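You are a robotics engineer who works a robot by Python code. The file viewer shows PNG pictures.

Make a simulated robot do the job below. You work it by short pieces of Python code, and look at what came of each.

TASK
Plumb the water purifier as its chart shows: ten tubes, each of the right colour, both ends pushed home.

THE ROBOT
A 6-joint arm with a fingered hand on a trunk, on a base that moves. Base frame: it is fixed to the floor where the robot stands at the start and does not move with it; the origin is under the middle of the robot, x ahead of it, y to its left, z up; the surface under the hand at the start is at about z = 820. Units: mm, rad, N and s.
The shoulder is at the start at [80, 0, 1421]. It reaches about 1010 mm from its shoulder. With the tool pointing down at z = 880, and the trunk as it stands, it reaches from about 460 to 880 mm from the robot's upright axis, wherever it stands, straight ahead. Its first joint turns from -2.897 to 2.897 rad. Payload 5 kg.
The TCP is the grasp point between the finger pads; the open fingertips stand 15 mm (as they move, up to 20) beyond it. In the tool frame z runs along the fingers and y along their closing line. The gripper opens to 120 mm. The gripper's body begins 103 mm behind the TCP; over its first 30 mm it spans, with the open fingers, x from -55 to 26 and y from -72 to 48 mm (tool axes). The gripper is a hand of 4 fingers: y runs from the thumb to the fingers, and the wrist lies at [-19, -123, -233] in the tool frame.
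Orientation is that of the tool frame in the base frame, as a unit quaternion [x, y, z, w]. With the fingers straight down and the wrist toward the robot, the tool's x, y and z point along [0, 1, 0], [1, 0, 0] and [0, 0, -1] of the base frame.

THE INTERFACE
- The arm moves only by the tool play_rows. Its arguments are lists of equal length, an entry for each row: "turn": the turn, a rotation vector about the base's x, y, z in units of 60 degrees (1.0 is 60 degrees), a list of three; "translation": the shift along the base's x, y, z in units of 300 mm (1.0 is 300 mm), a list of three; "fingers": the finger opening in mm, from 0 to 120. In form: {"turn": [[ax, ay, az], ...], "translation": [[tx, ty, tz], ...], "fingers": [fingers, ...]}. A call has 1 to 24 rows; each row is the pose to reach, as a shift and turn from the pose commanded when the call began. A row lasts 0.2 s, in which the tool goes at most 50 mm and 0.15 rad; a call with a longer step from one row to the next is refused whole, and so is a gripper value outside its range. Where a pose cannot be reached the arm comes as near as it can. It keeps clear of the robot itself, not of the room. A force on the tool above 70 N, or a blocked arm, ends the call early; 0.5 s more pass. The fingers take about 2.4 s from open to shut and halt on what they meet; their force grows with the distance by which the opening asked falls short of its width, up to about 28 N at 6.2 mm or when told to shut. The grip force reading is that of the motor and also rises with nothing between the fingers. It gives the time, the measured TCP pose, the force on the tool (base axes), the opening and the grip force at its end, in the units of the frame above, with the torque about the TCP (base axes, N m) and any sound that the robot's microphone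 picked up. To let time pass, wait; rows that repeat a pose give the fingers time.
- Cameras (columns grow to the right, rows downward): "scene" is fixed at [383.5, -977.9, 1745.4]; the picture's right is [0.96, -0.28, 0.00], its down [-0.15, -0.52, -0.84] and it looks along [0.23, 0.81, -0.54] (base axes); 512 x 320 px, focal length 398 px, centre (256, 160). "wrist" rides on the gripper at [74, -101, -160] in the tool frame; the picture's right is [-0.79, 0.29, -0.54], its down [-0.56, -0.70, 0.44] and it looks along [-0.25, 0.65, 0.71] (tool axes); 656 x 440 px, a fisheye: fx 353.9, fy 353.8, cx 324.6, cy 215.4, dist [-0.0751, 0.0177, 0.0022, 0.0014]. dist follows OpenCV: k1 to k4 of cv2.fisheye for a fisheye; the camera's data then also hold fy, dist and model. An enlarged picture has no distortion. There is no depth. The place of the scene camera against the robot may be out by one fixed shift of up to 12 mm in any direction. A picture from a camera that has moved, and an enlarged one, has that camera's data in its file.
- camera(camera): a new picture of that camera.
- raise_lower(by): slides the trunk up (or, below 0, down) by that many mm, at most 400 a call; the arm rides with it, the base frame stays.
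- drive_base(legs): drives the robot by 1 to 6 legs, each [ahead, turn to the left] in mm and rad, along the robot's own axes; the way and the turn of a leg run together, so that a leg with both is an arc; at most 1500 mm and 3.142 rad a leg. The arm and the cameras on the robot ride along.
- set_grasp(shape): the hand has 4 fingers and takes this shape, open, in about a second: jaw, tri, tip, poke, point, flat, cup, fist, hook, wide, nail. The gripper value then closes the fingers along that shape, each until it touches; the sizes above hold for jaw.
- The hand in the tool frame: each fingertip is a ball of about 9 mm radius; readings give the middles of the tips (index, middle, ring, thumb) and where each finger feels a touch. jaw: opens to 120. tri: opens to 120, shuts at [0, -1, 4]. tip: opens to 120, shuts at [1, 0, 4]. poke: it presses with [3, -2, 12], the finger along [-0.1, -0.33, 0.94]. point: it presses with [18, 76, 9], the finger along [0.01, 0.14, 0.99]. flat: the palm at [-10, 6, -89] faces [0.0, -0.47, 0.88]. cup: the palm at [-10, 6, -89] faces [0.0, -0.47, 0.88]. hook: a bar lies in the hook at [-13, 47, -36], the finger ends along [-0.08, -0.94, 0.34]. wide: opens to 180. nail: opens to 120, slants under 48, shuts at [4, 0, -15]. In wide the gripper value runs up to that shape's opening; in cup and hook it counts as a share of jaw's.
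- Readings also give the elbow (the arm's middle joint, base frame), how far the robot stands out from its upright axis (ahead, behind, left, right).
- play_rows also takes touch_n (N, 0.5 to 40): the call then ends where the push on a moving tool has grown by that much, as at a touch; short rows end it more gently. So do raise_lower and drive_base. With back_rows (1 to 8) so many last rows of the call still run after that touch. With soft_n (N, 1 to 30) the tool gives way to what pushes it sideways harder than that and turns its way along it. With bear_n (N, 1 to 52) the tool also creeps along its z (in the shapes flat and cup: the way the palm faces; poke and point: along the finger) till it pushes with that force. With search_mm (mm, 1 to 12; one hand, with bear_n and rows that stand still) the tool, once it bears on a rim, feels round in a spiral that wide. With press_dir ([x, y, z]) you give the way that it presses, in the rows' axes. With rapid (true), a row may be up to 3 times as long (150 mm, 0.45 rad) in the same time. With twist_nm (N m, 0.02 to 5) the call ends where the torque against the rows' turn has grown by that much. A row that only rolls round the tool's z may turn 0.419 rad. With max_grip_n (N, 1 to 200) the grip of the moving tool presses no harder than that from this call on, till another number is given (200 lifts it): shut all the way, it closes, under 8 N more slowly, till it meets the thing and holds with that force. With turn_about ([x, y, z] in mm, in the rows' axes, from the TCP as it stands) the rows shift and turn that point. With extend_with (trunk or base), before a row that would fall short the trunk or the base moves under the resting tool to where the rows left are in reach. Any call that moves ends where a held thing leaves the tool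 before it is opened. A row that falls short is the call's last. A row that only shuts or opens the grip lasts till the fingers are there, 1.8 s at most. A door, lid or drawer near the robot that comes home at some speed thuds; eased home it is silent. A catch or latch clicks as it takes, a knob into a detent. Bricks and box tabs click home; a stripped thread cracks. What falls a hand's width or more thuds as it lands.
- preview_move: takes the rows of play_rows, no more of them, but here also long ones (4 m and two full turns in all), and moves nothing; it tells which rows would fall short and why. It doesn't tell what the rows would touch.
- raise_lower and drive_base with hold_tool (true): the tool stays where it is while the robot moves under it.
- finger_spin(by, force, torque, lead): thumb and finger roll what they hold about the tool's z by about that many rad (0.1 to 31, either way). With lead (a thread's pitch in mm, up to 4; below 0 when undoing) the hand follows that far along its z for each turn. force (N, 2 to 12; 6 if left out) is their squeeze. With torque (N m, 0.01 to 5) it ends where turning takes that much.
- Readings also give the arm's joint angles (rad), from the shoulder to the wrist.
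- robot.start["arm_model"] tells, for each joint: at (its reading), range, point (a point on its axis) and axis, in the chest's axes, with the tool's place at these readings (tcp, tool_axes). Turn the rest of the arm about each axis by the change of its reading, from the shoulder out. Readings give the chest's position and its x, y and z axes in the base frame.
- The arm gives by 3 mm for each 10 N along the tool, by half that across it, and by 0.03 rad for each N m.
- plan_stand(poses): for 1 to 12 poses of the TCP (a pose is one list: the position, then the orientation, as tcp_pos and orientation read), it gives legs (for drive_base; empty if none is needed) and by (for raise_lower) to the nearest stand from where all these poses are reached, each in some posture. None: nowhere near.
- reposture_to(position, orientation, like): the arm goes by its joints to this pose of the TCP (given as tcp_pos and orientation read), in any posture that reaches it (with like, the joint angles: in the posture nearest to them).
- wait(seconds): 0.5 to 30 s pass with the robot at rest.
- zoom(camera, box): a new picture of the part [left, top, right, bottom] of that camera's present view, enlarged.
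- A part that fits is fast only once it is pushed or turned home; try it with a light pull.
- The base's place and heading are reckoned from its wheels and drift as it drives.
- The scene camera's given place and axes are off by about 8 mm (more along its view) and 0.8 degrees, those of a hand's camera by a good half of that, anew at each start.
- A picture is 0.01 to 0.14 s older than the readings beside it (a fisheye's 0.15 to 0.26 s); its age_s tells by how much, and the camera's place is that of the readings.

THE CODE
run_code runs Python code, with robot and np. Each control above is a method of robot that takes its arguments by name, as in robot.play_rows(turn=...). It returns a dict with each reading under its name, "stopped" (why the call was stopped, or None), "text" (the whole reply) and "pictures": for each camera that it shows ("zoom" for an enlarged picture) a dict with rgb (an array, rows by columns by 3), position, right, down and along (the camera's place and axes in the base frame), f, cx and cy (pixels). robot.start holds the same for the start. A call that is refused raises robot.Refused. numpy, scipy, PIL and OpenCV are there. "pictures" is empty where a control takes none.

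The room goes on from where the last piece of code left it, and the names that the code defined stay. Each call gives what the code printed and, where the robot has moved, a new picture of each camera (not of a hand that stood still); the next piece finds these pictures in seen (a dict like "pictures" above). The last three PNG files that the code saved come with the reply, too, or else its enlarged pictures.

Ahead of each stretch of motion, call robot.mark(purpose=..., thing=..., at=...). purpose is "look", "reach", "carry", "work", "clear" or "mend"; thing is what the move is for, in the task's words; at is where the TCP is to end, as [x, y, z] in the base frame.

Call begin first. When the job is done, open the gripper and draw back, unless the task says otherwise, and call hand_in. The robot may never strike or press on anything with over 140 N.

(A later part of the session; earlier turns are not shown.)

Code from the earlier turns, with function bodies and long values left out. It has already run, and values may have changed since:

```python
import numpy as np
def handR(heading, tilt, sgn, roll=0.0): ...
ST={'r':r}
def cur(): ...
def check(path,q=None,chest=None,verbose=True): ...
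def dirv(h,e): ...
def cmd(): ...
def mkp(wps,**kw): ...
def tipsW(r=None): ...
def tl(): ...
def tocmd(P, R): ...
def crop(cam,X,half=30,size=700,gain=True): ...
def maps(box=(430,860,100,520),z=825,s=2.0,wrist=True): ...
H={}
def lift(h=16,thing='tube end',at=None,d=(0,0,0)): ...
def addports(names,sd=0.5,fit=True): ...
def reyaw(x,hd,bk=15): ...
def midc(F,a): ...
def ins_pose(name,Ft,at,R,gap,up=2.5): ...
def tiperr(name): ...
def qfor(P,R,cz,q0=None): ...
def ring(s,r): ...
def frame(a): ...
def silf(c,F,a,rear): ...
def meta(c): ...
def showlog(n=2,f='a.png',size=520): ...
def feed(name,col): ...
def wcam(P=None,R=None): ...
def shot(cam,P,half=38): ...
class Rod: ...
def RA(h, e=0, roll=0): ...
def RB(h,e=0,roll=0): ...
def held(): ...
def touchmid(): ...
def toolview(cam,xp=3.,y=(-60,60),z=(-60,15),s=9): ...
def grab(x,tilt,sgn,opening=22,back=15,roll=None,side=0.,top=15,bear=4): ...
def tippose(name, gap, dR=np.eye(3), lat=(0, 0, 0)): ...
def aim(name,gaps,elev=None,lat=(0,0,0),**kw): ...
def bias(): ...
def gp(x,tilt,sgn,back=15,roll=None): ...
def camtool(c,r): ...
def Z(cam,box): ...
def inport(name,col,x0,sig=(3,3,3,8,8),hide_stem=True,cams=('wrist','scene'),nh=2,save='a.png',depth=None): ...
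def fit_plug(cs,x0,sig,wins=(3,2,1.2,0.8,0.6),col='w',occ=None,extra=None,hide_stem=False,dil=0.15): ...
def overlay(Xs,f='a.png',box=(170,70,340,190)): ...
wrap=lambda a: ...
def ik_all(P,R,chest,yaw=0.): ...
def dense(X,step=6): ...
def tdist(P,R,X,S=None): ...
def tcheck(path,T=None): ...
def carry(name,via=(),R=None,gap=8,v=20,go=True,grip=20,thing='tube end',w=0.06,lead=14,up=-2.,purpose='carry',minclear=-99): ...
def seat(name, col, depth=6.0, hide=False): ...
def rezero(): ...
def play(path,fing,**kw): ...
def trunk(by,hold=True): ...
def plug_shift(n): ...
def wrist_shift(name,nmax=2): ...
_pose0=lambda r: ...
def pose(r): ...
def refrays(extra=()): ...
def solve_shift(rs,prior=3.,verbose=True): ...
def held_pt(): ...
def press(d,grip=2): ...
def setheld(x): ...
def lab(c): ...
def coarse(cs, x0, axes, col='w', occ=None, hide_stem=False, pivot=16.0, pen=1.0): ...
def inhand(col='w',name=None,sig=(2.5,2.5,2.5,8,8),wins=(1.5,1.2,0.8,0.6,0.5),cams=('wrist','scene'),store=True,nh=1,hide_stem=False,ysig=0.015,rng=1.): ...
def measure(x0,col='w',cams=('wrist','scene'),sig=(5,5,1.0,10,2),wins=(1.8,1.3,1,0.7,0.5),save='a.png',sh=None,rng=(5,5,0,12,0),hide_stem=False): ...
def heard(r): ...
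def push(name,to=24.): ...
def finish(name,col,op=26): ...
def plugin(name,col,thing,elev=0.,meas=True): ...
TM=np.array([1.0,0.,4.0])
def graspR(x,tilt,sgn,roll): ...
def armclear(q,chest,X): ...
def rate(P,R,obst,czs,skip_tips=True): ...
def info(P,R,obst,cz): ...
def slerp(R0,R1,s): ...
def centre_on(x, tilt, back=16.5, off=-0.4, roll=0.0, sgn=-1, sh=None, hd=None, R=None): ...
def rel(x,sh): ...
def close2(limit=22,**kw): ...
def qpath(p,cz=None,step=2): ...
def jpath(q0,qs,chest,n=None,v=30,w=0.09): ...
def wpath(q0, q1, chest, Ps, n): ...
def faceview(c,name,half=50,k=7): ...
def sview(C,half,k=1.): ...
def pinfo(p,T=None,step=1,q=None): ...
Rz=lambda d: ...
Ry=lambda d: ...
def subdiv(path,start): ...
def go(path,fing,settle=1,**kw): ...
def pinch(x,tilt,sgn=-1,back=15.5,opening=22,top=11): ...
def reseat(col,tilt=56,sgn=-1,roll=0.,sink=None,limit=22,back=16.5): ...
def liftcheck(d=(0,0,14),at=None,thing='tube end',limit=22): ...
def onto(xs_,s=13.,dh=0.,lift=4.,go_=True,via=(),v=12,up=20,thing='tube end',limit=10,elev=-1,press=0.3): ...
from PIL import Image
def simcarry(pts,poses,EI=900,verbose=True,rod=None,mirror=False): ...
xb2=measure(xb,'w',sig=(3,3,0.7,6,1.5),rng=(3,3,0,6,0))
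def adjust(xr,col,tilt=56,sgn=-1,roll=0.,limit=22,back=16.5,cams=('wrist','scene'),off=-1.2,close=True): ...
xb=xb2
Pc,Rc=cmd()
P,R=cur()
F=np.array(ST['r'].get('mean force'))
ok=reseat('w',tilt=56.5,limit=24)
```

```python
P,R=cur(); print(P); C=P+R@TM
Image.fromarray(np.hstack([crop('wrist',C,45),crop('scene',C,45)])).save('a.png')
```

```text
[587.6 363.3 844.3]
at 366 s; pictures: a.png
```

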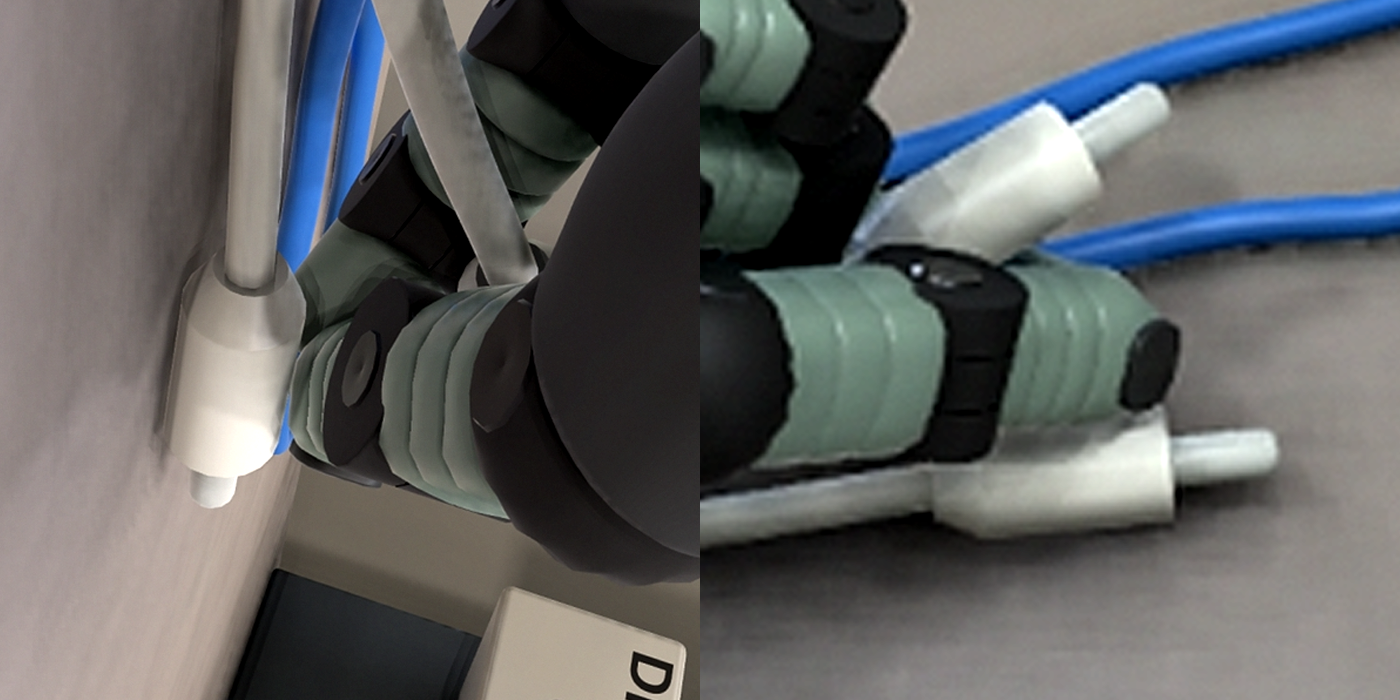

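```python
robot.mark(purpose='mend',thing='white tube end that slid out of the pinch',at=cur()[0].round().tolist())
Pc,Rc=cmd(); r=play([(Pc+[0,0,1.0],Rc)]*4,19.5); tl()
x=measure([604.6,369,843.5,14,6],'w',sig=(4,4,4,10,10),rng=(5,4,5,10,8),sh=np.zeros(3)); o=rel(x,np.zeros(3))
```

```text
idx [1.8, 18.5, 4.5] thb [0.1, -21.6, 3.0] touch None [6.8, -18.9, 7.7] gap 22.7 grip 0.0
plug [601.28 363.75 836.68  11.58  -0.44] [(0.23, 61), (0.93, 41)] sd [0.18 0.67 0.44 1.12 0.92]
  tips: 10.5 behind, 1.9 to +y, 5.0 above; tilt 62 yaw 7
at 367 s; pictures: scene, wrist, a.png
```

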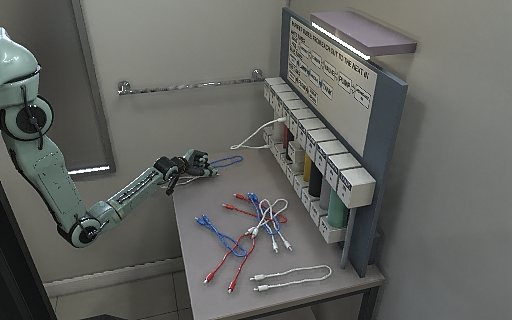

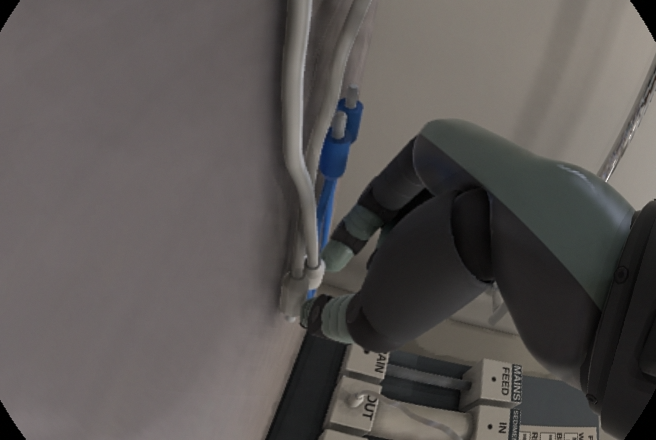

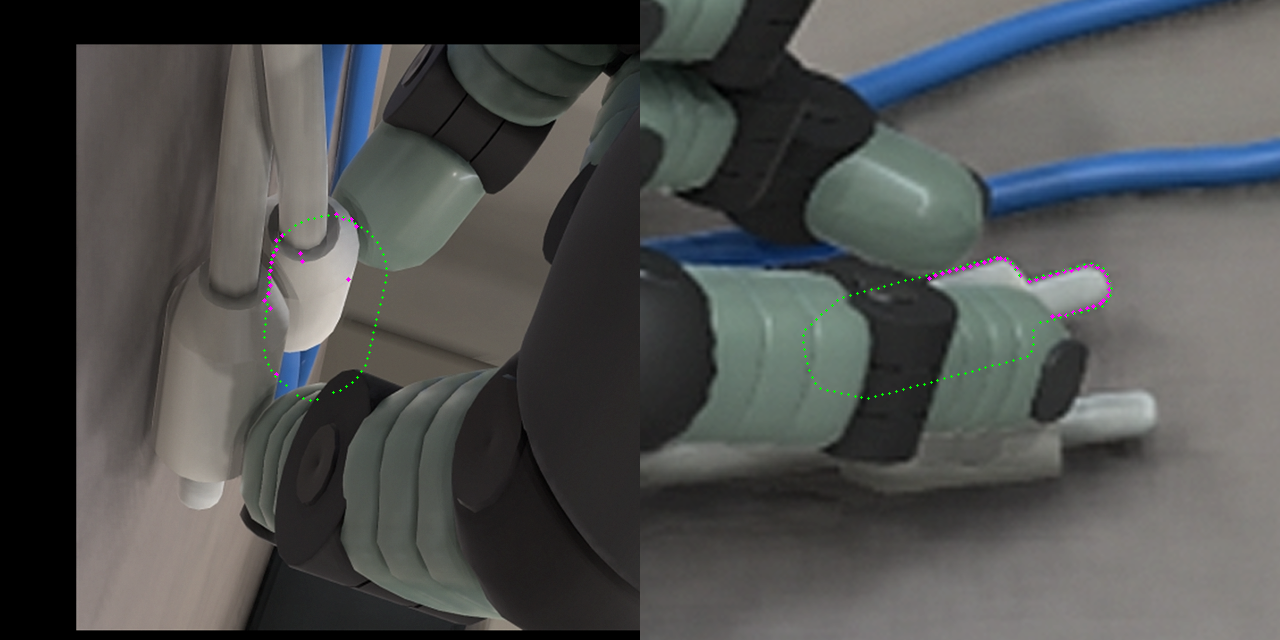

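```python
xa=measure([604,376,829,15,-3],'w',sig=(4,4,3,10,8),rng=(5,5,3,10,6),sh=np.zeros(3),save='a.png'); o=rel(xa,np.zeros(3))
xb=measure([604,359,827.3,-5,0],'w',sig=(4,4,1,10,2),rng=(5,5,0,10,0),sh=np.zeros(3),save='b.png'); o=rel(xb,np.zeros(3))
Image.fromarray(sview([520,370,830],170)).save('c.png')
```

```text
plug [602.82 371.43 831.14  19.5   -2.51] [(0.49, 73), (0.95, 38)] sd [0.13 0.17 0.1  0.26 0.23]
  tips: 14.6 behind, -3.3 to +y, 10.0 above; tilt 61 yaw 14
plug [603.89 349.28 827.16 -16.86   2.52] [(0.46, 91), (0.78, 63)] sd [0.1  0.12 0.07 0.52 0.26]
  tips: 16.1 behind, 10.0 to +y, 15.1 above; tilt 53 yaw -21
at 367 s; pictures: a.png, b.png, c.png
```

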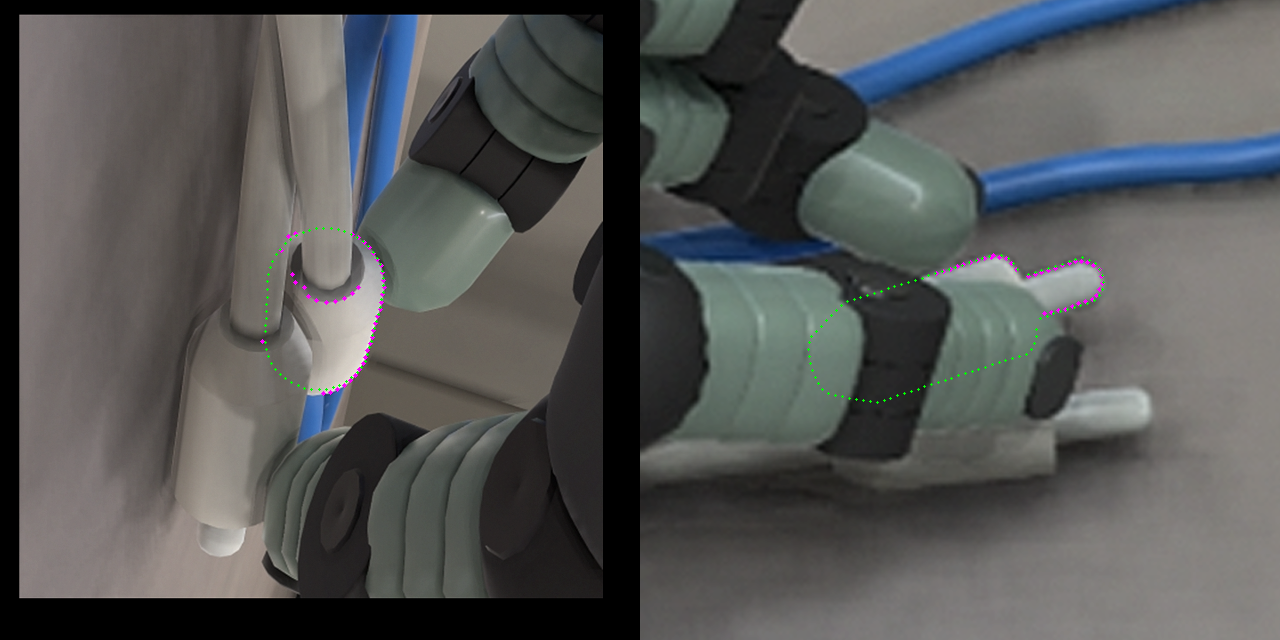

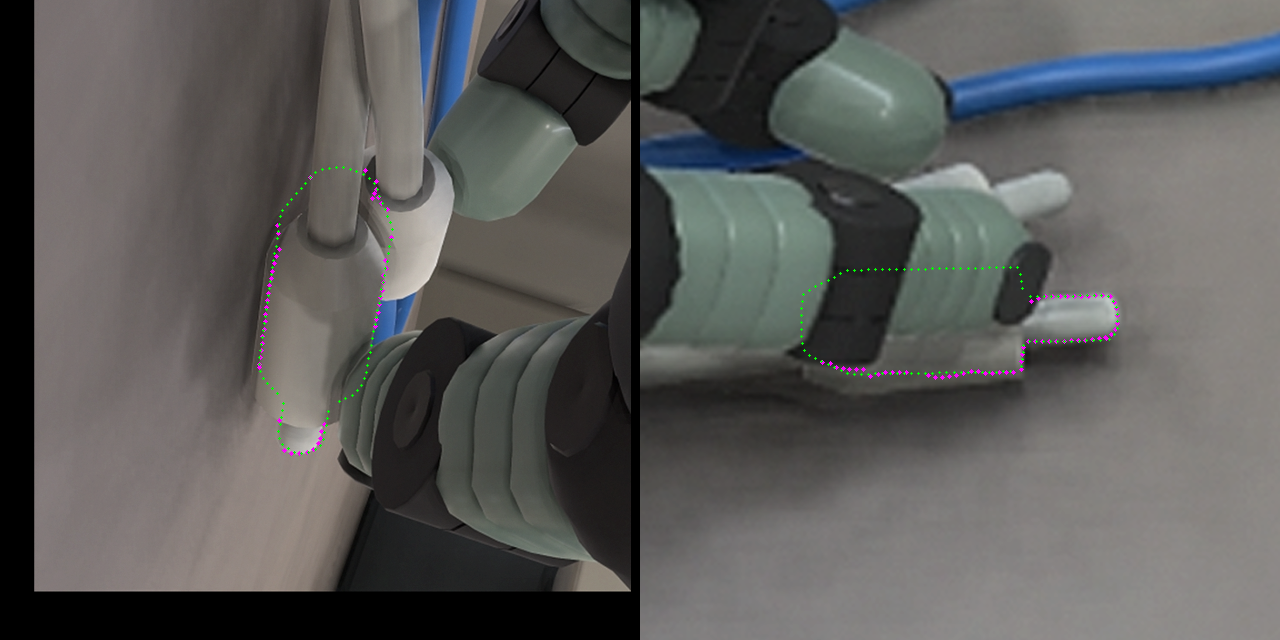

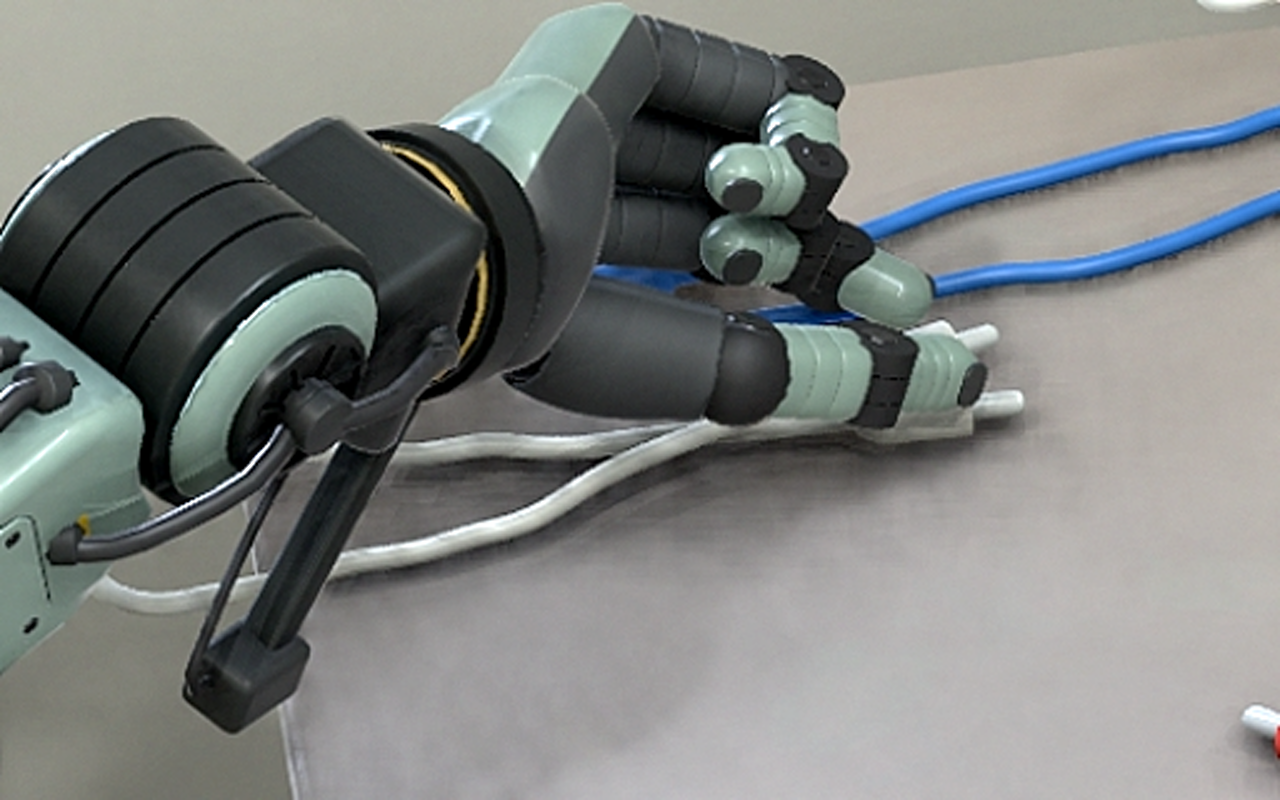

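```python
xa=measure([605,379,827.6,18,0],'w',sig=(4,4,1.5,10,4),rng=(4,5,0,10,0),sh=np.zeros(3),save='a.png'); o=rel(xa,np.zeros(3))
xb=measure([603,347,827.3,0,0],'w',sig=(4,4,1,10,2),rng=(4,4,0,8,0),sh=np.zeros(3),save='b.png'); o=rel(xb,np.zeros(3)); print(tipsW(), ST['r']['wrist_force'])
```

```text
plug [604.25 379.04 825.61  24.03  -1.54] [(0.18, 71), (0.73, 37)] sd [0.14 0.37 0.24 0.83 0.54]
  tips: 19.2 behind, -8.5 to +y, 15.7 above; tilt 58 yaw 19
plug [603.55 347.83 827.19  -4.14   0.49] [(0.67, 78), (0.94, 70)] sd [0.08 0.16 0.1  0.34 0.24]
  tips: 13.9 behind, 14.7 to +y, 14.6 above; tilt 60 yaw -9
[[589.13 381.91 840.84]
 [592.03 341.9  842.95]] [-0.4, 0.5, 0.7]
at 367 s; pictures: a.png, b.png
```

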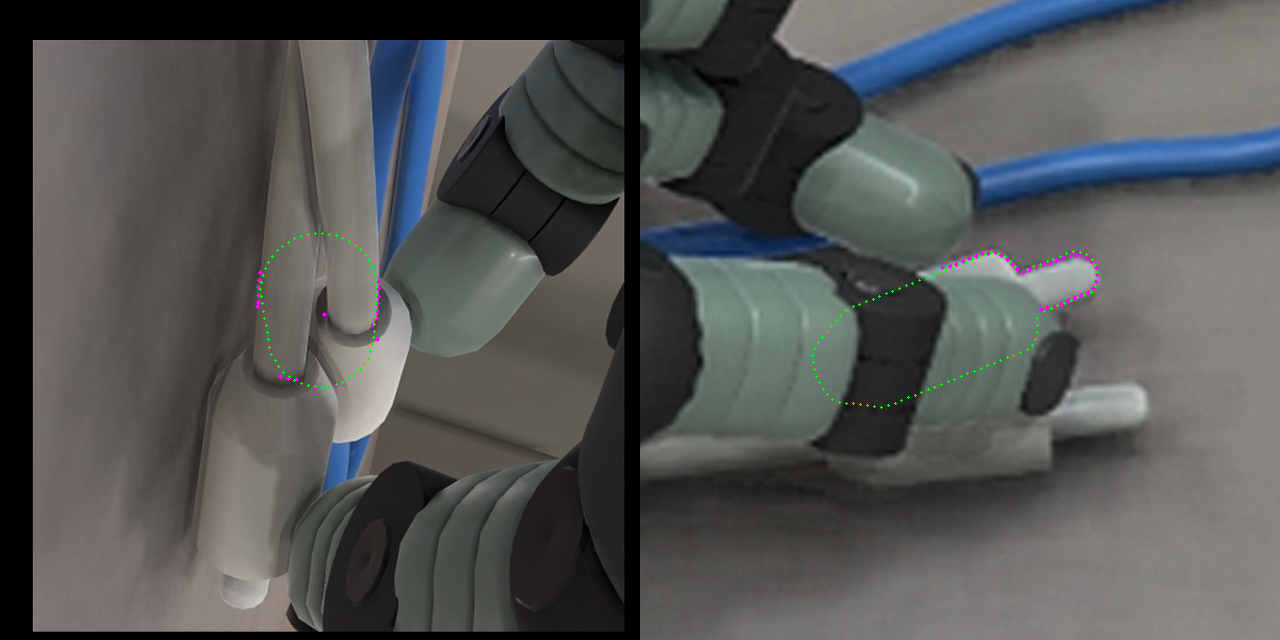

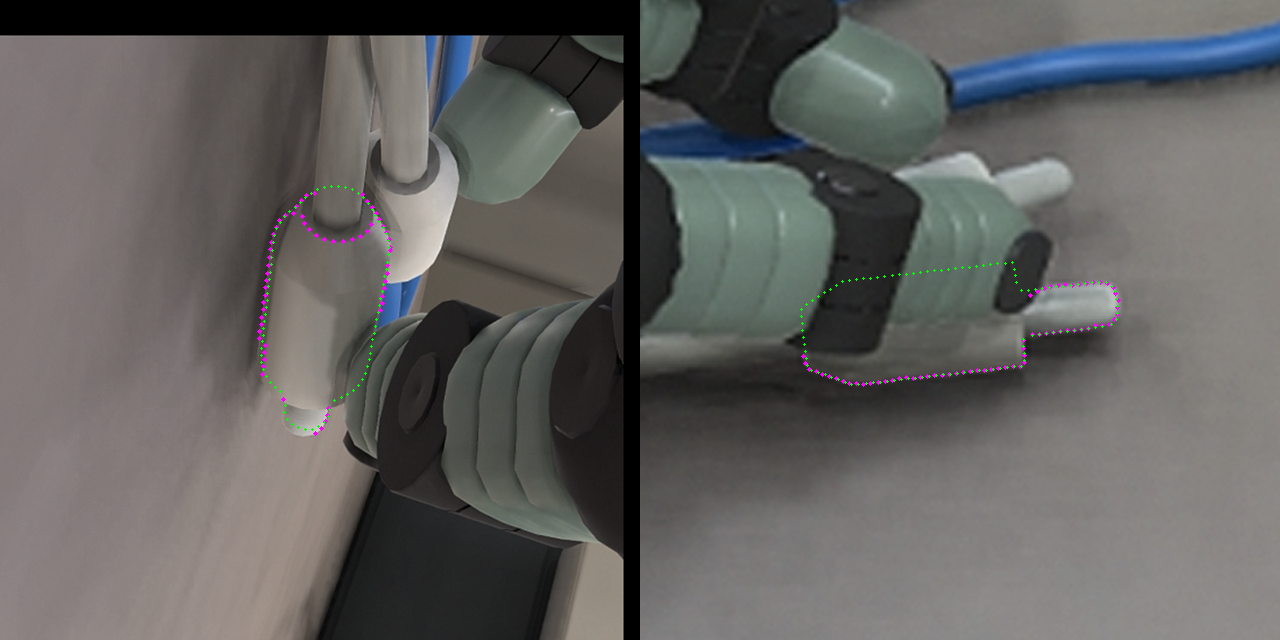

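```python
robot.mark(purpose='mend',thing='part the two ends of the white tube',at=cur()[0].round().tolist())
Pc,Rc=cmd()
r=play([(Pc-[0,0,0.4*k],Rc) for k in (1,2,3,4,4)],[28,36,44,52,56]); tl(); print(tipsW(),r['wrist_force'])
Image.fromarray(np.hstack([crop('wrist',np.array([590,355,830.]),50),crop('scene',np.array([590,355,830.]),50)])).save('c.png')
```

```text
idx [-0.3, 37.8, 4.7] thb [0.2, -38.9, 3.3] touch None None gap 55.9 grip 0.1
[[588.77 402.44 840.85]
 [593.8  325.89 840.67]] [-0.3, -0.8, 0.4]
at 370 s; pictures: scene, wrist, c.png
```

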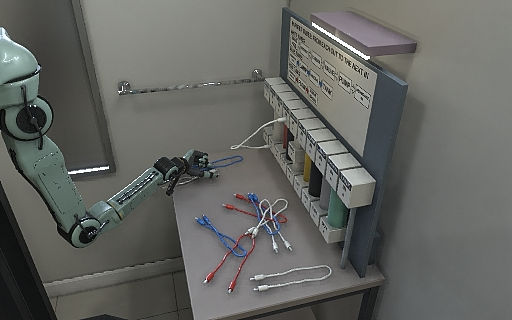

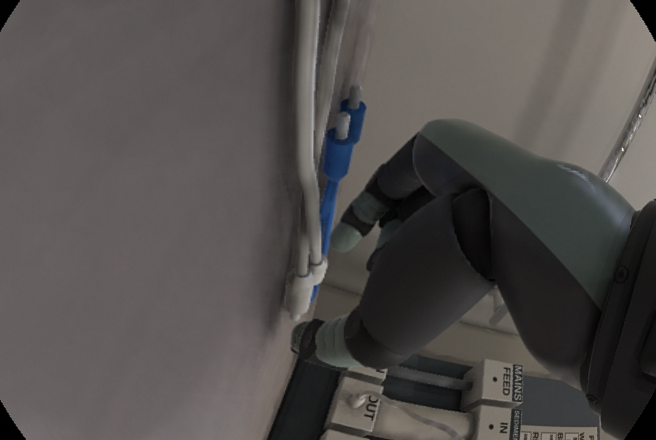

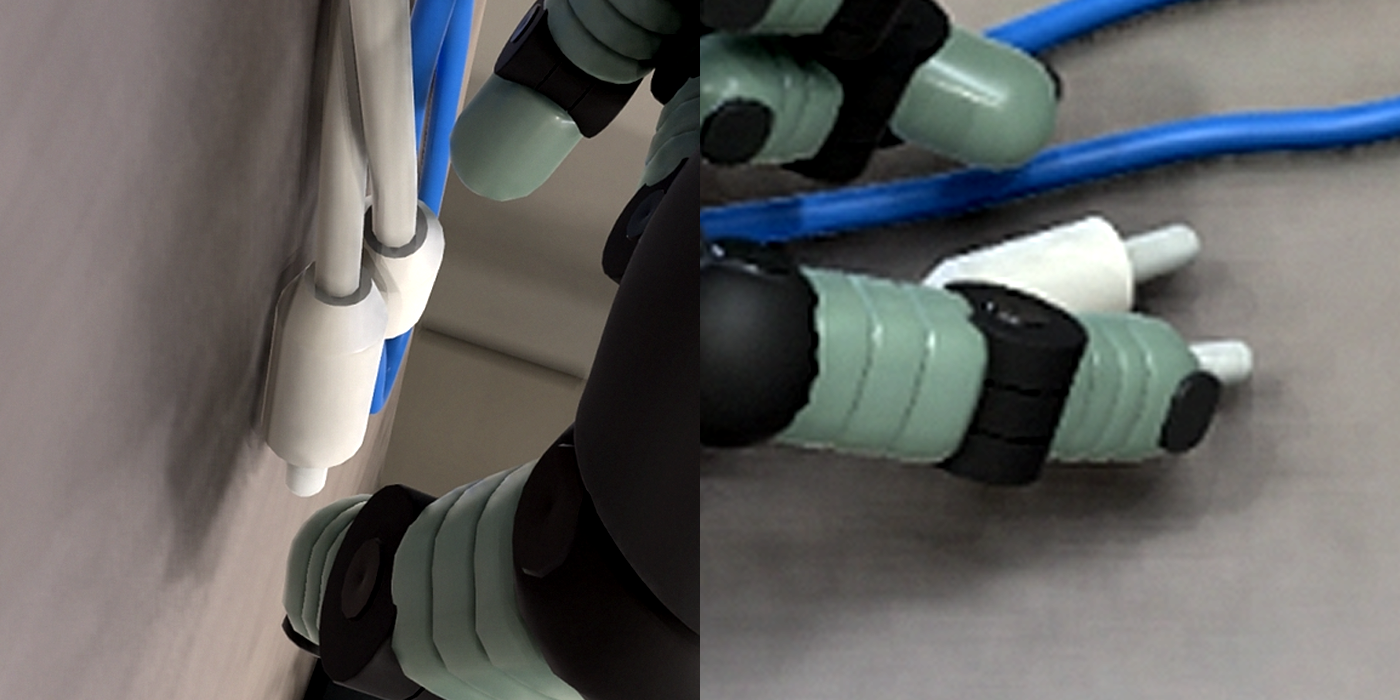

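```python
xa=measure([603,372,830.5,19,-2.5],'w',sig=(4,4,3,10,6),rng=(4,4,2.5,8,5),sh=np.zeros(3),save='a.png')
xb=measure([604,350,827.3,-3,0],'w',sig=(4,4,1,10,2),rng=(4,5,0,8,0),sh=np.zeros(3),save='b.png'); print(cur()[0]-cmd()[0],bias())
```

```text
plug [601.95 374.84 829.4   18.54  -3.93] [(0.54, 74), (0.95, 63)] sd [0.1  0.13 0.08 0.23 0.19]
plug [603.95 350.78 827.3   -6.88   0.93] [(0.68, 94), (0.61, 31)] sd [0.15 0.13 0.07 0.25 0.18]
[ 1.91  0.32 -3.48] [ 1.86 -0.28 -3.33]
at 370 s; pictures: a.png, b.png
```

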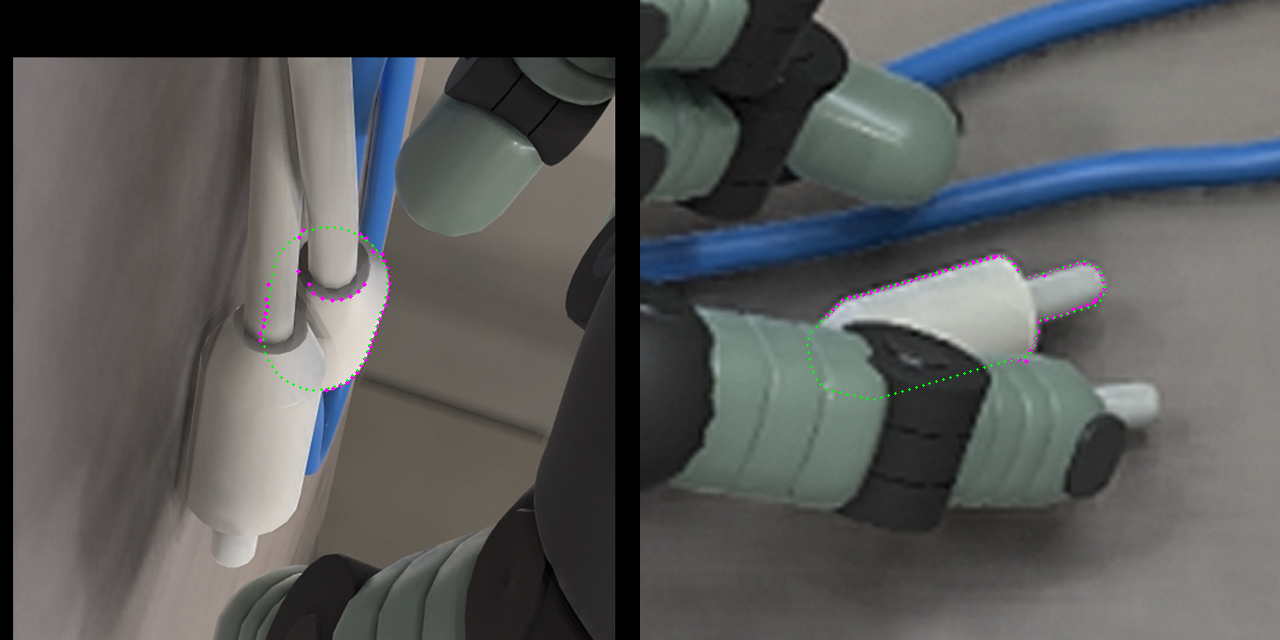

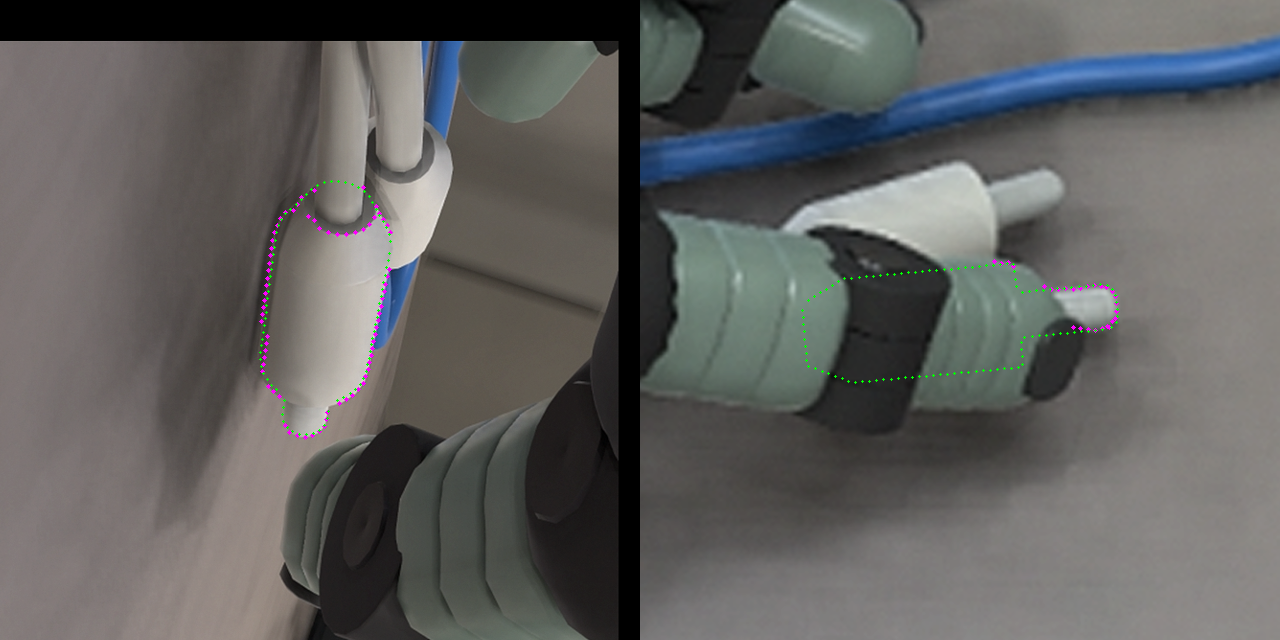

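```python
R=handR(17,56,-1,2); b=bias()
def thp(W,op): return np.array(W,float)-R@np.array([-0.4,-(op/2+10.0),3.5])-b
Pc,Rc=cmd()
p=mkp([(Pc+[0,0,8],Rc),(thp([611,363,848],19),R),(thp([613,364,840],19),R,0.5)],v=14,w=0.07); check(p); tcheck(p)
n=len(p); r=play(p+p[-1:],list(np.clip(np.linspace(50,10,n+1),19,60))); print(tipsW(),r['wrist_force']); tl()
Image.fromarray(np.hstack([crop('wrist',np.array([600,362,830.]),40),crop('scene',np.array([600,362,830.]),40)])).save('c.png')
```

```text
rows 8 bad [] margin 0.78 jump 0.09 |q6|min 0.64 hand 13 (0, 16) arm 99 qend [-0.49  0.15  1.68  0.67 -0.88 -1.88]
  tubes: ['BL 5 (row 7, ball 16, [601. 407. 824.])']
[[600.83 401.32 839.84]
 [611.71 366.53 840.85]] [-1.5, -0.4, -0.1]
   idx [2.2, 17.9, 4.7] thb [0.2, -18.5, 3.6] touch None None gap 16.7 grip 0.0
at 372 s; pictures: scene, wrist, c.png
```

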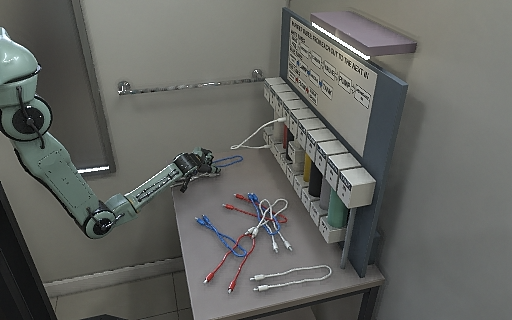

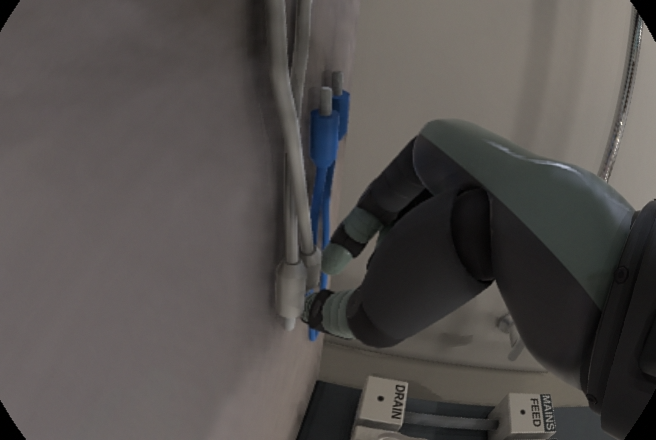

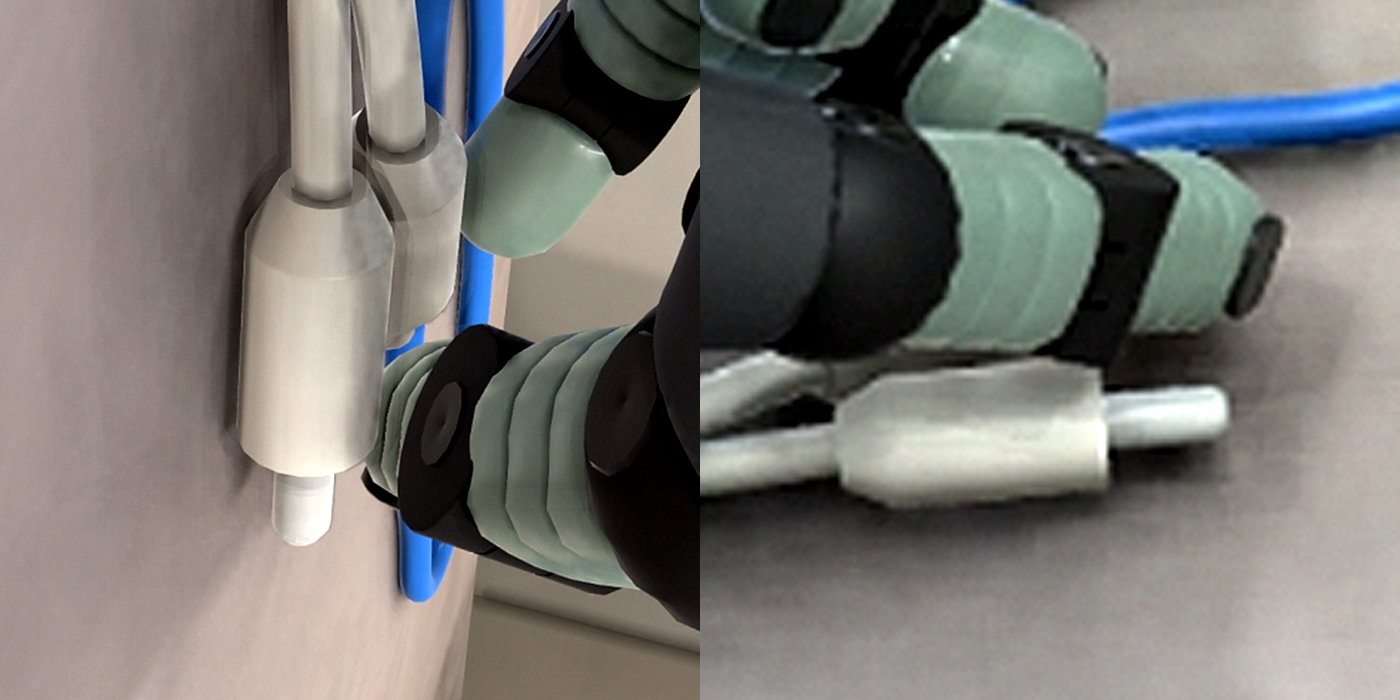

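```python
Pc,Rc=cmd(); lf=Rc[:,1]*[1,1,0]
p=[(Pc+[1.5,-2,-2.5],Rc),(Pc+[2,-2.5,-5],Rc),(Pc+[2,-3,-7.3],Rc)]
r=play(p,19,touch_n=2.5); print(r['stopped'],tipsW(),r['wrist_force']); tl()
Pc,Rc=cmd()
r=play([(Pc-lf*d,Rc) for d in (3,6,9,11,11)],[25,31,36,38,38]); print(r['stopped'],tipsW(),r['wrist_force']); tl()
Image.fromarray(np.hstack([crop('wrist',np.array([600,355,830.]),45),crop('scene',np.array([600,355,830.]),45)])).save('c.png')
```

```text
None [[604.17 399.82 832.43]
 [616.4  362.31 832.99]] [0.4, -0.6, 1.3]
   idx [0.9, 18.7, 4.9] thb [-1.1, -20.7, 4.4] touch None [7.8, -26.4, -10.6] gap 17.4 grip 0.0
None [[604.98 396.08 834.46]
 [621.22 339.7  832.6 ]] [0.6, 0.5, -0.4]
   idx [0.1, 27.4, 3.9] thb [0.5, -31.3, 3.0] touch None None gap 40.6 grip 0.0
at 375 s; pictures: scene, wrist, c.png
```

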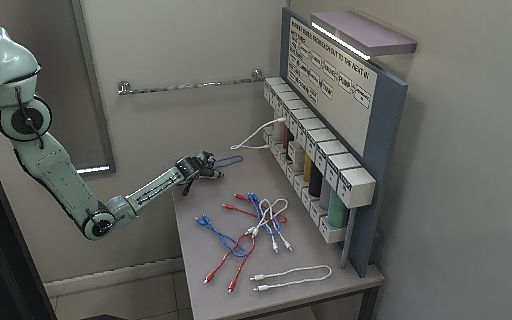

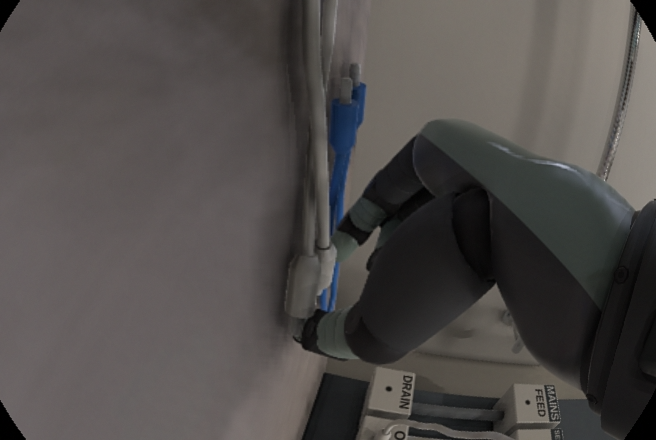

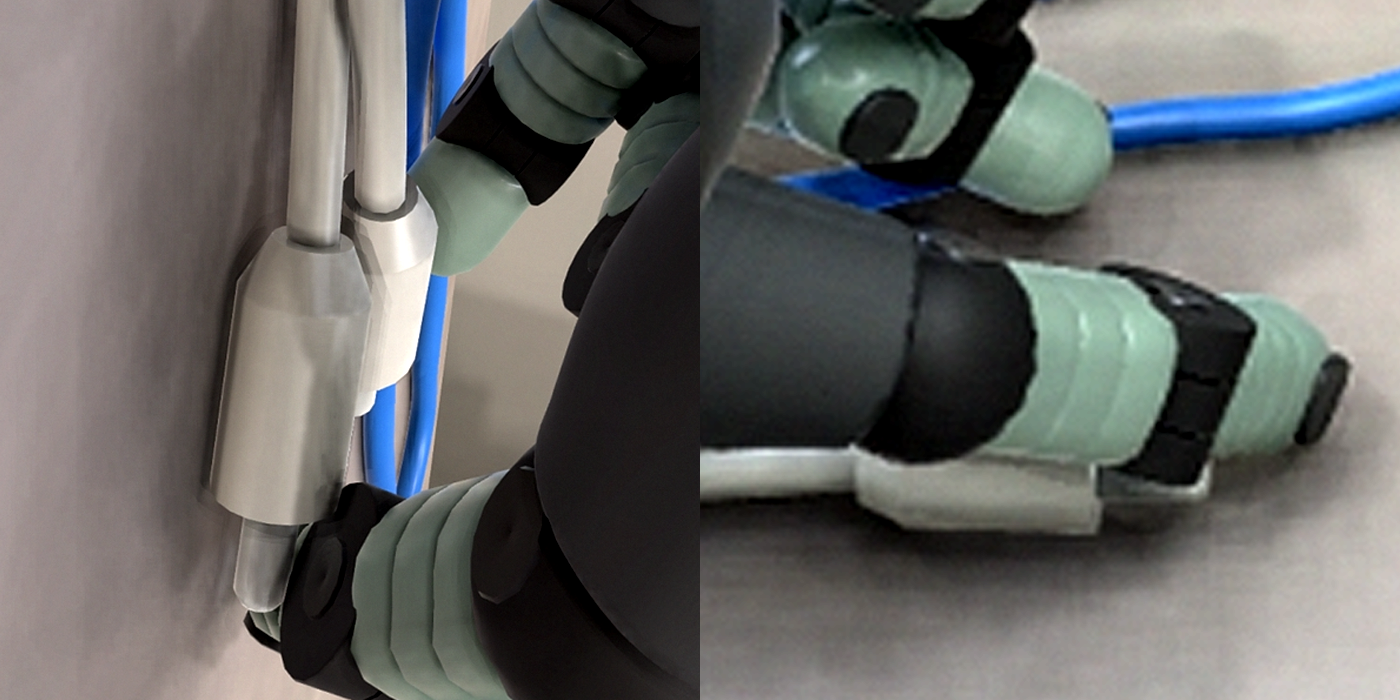

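```python
xb=measure([601,333,827.3,-17,0],'w',sig=(4,4,1,10,2),rng=(5,6,0,10,0),sh=np.zeros(3),save='b.png')
xa=measure([604,368,829,12,-3],'w',cams=('wrist',),sig=(4,4,1.5,10,3),rng=(5,8,1.5,10,3),sh=np.zeros(3),save='a.png')
```

```text
plug [600.37 330.3  828.2  -18.55   0.53] [(0.81, 104), (0.84, 57)] sd [0.11 0.15 0.06 0.36 0.19]
plug [605.75 362.67 829.97  11.45  -4.18] [(0.54, 93)] sd [1.77 2.08 0.41 0.75 0.26]
at 375 s; pictures: b.png, a.png
```

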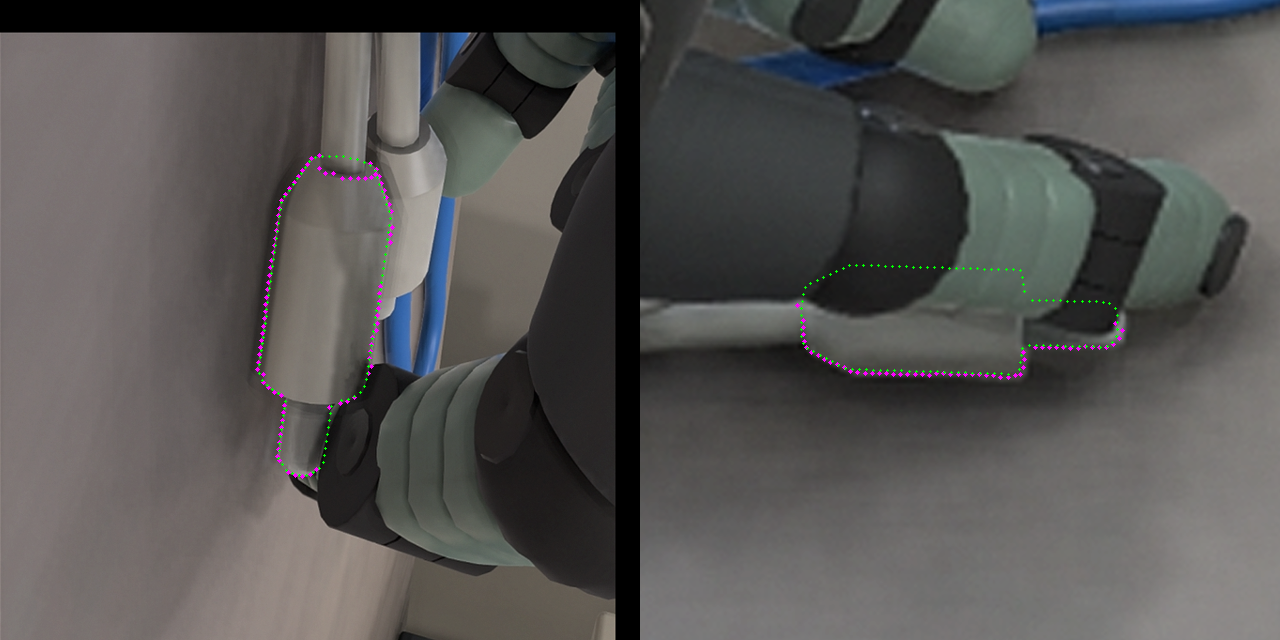

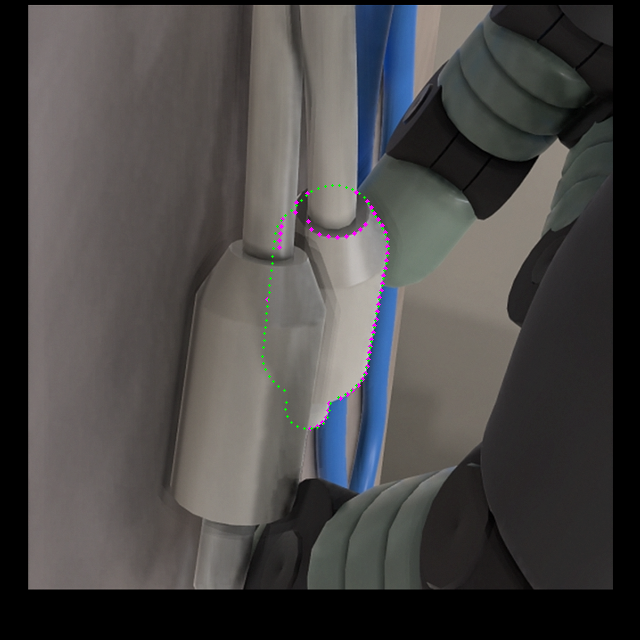

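```python
R=handR(12,56,-1,2); b=bias()
p=mkp([(thp([609,343,832],27),R),(thp([600,340,831.8],25),R),(thp([593,339,831.8],25),R)],v=6,w=0.05); check(p)
r=play(p+p[-1:],[32,28]+[25]*(len(p)-1),touch_n=3); print(r['stopped'],tipsW(),r['wrist_force']); tl()
xa=measure([604,359,829,11,-3],'w',sig=(4,4,1.5,10,3),rng=(5,6,1.5,10,3),sh=np.zeros(3),save='a.png'); rel(xa,np.zeros(3))
```

```text
rows 7 bad [] margin 0.81 jump 0.05 |q6|min 0.82 hand 13 (5, 0) arm 98 qend [-0.51  0.06  1.76  0.57 -0.82 -1.77]
None [[584.37 381.96 831.2 ]
 [592.73 338.88 832.66]] [0.8, 0.6, 1.3]
   idx [1.2, 21.2, 5.5] thb [-0.7, -22.6, 3.1] touch None [8.4, -32.2, -7.8] gap 24.8 grip 0.1
plug [596.23 349.09 830.57  11.42  -3.78] [(0.17, 48), (0.27, 22)] sd [0.45 1.1  0.69 1.62 1.54]
  tips: 6.0 behind, 13.3 to +y, 0.1 above; tilt 59 yaw -1
at 377 s; pictures: scene, wrist, a.png
```

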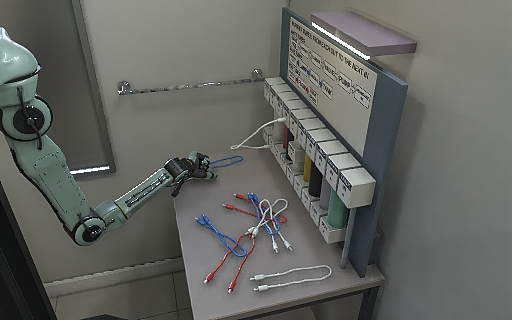

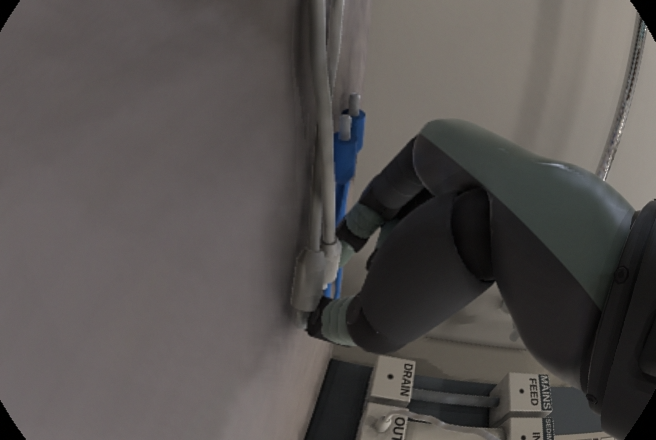

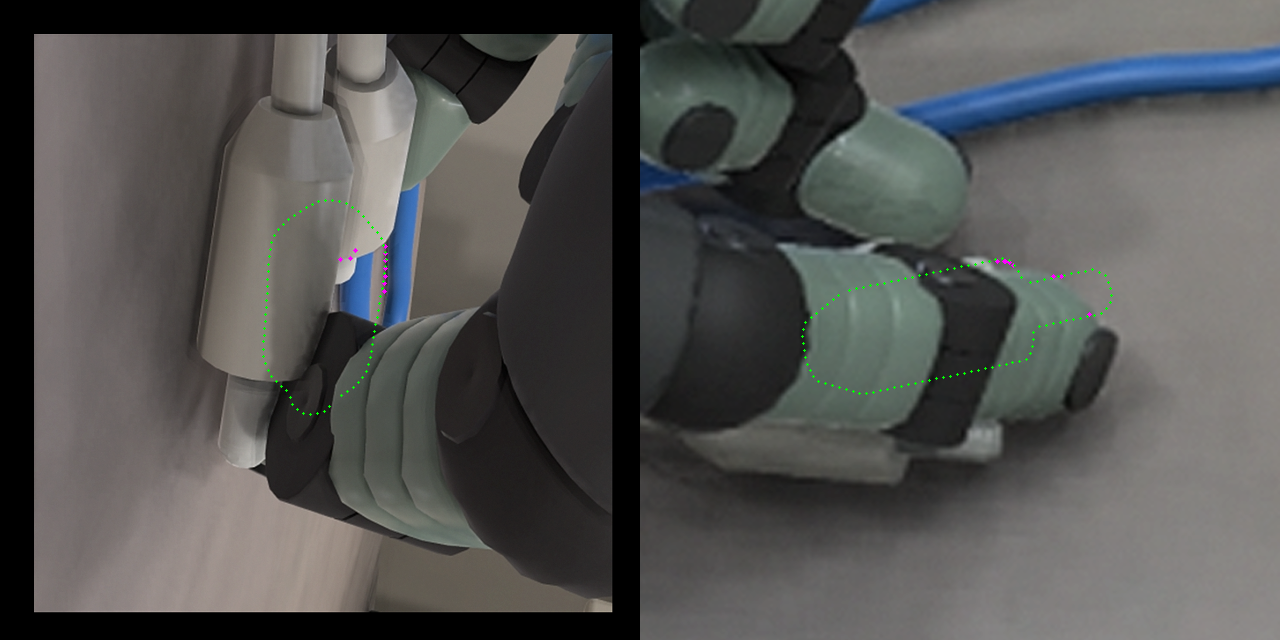

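```python
R=handR(10,42,-1,2); b=bias(); Pc,Rc=cmd()
p=mkp([(Pc+[2,0,16],Rc),(thp([570,340,856],22),R)],v=14,w=0.07); check(p)
r=play(p+p[-1:],22); print(r['stopped'],tipsW(),r['wrist_force']); tl()
xb=measure([574,326,827.3,-15,0],'w',sig=(4,4,1,10,2),rng=(8,8,0,10,0),sh=np.zeros(3),save='b.png')
xa=measure([578,356,829,11,-3],'w',sig=(4,4,1.5,10,3),rng=(8,8,1.5,10,3),sh=np.zeros(3),save='a.png'); rel(xa,np.zeros(3))
```

```text
rows 7 bad [] margin 0.70 jump 0.08 |q6|min 0.83 hand 16 (0, 0) arm 103 qend [-0.52  0.14  1.86  0.46 -1.15 -1.47]
None [[561.24 378.91 855.74]
 [568.47 338.61 856.88]] [-0.1, 0.5, -0.4]
   idx [1.8, 20.2, 4.7] thb [0.3, -20.7, 3.0] touch None None gap 21.4 grip 0.1
plug [576.57 332.9  827.24 -23.15   1.61] [(0.8, 115), (0.72, 106)] sd [0.08 0.13 0.1  0.37 0.26]
plug [581.52 360.08 828.07   6.01  -4.59] [(0.43, 90), (0.74, 78)] sd [0.09 0.18 0.13 0.28 0.22]
  tips: 18.8 behind, 1.3 to +y, 26.7 above; tilt 46 yaw -4
at 378 s; pictures: scene, wrist, b.png, a.png
```

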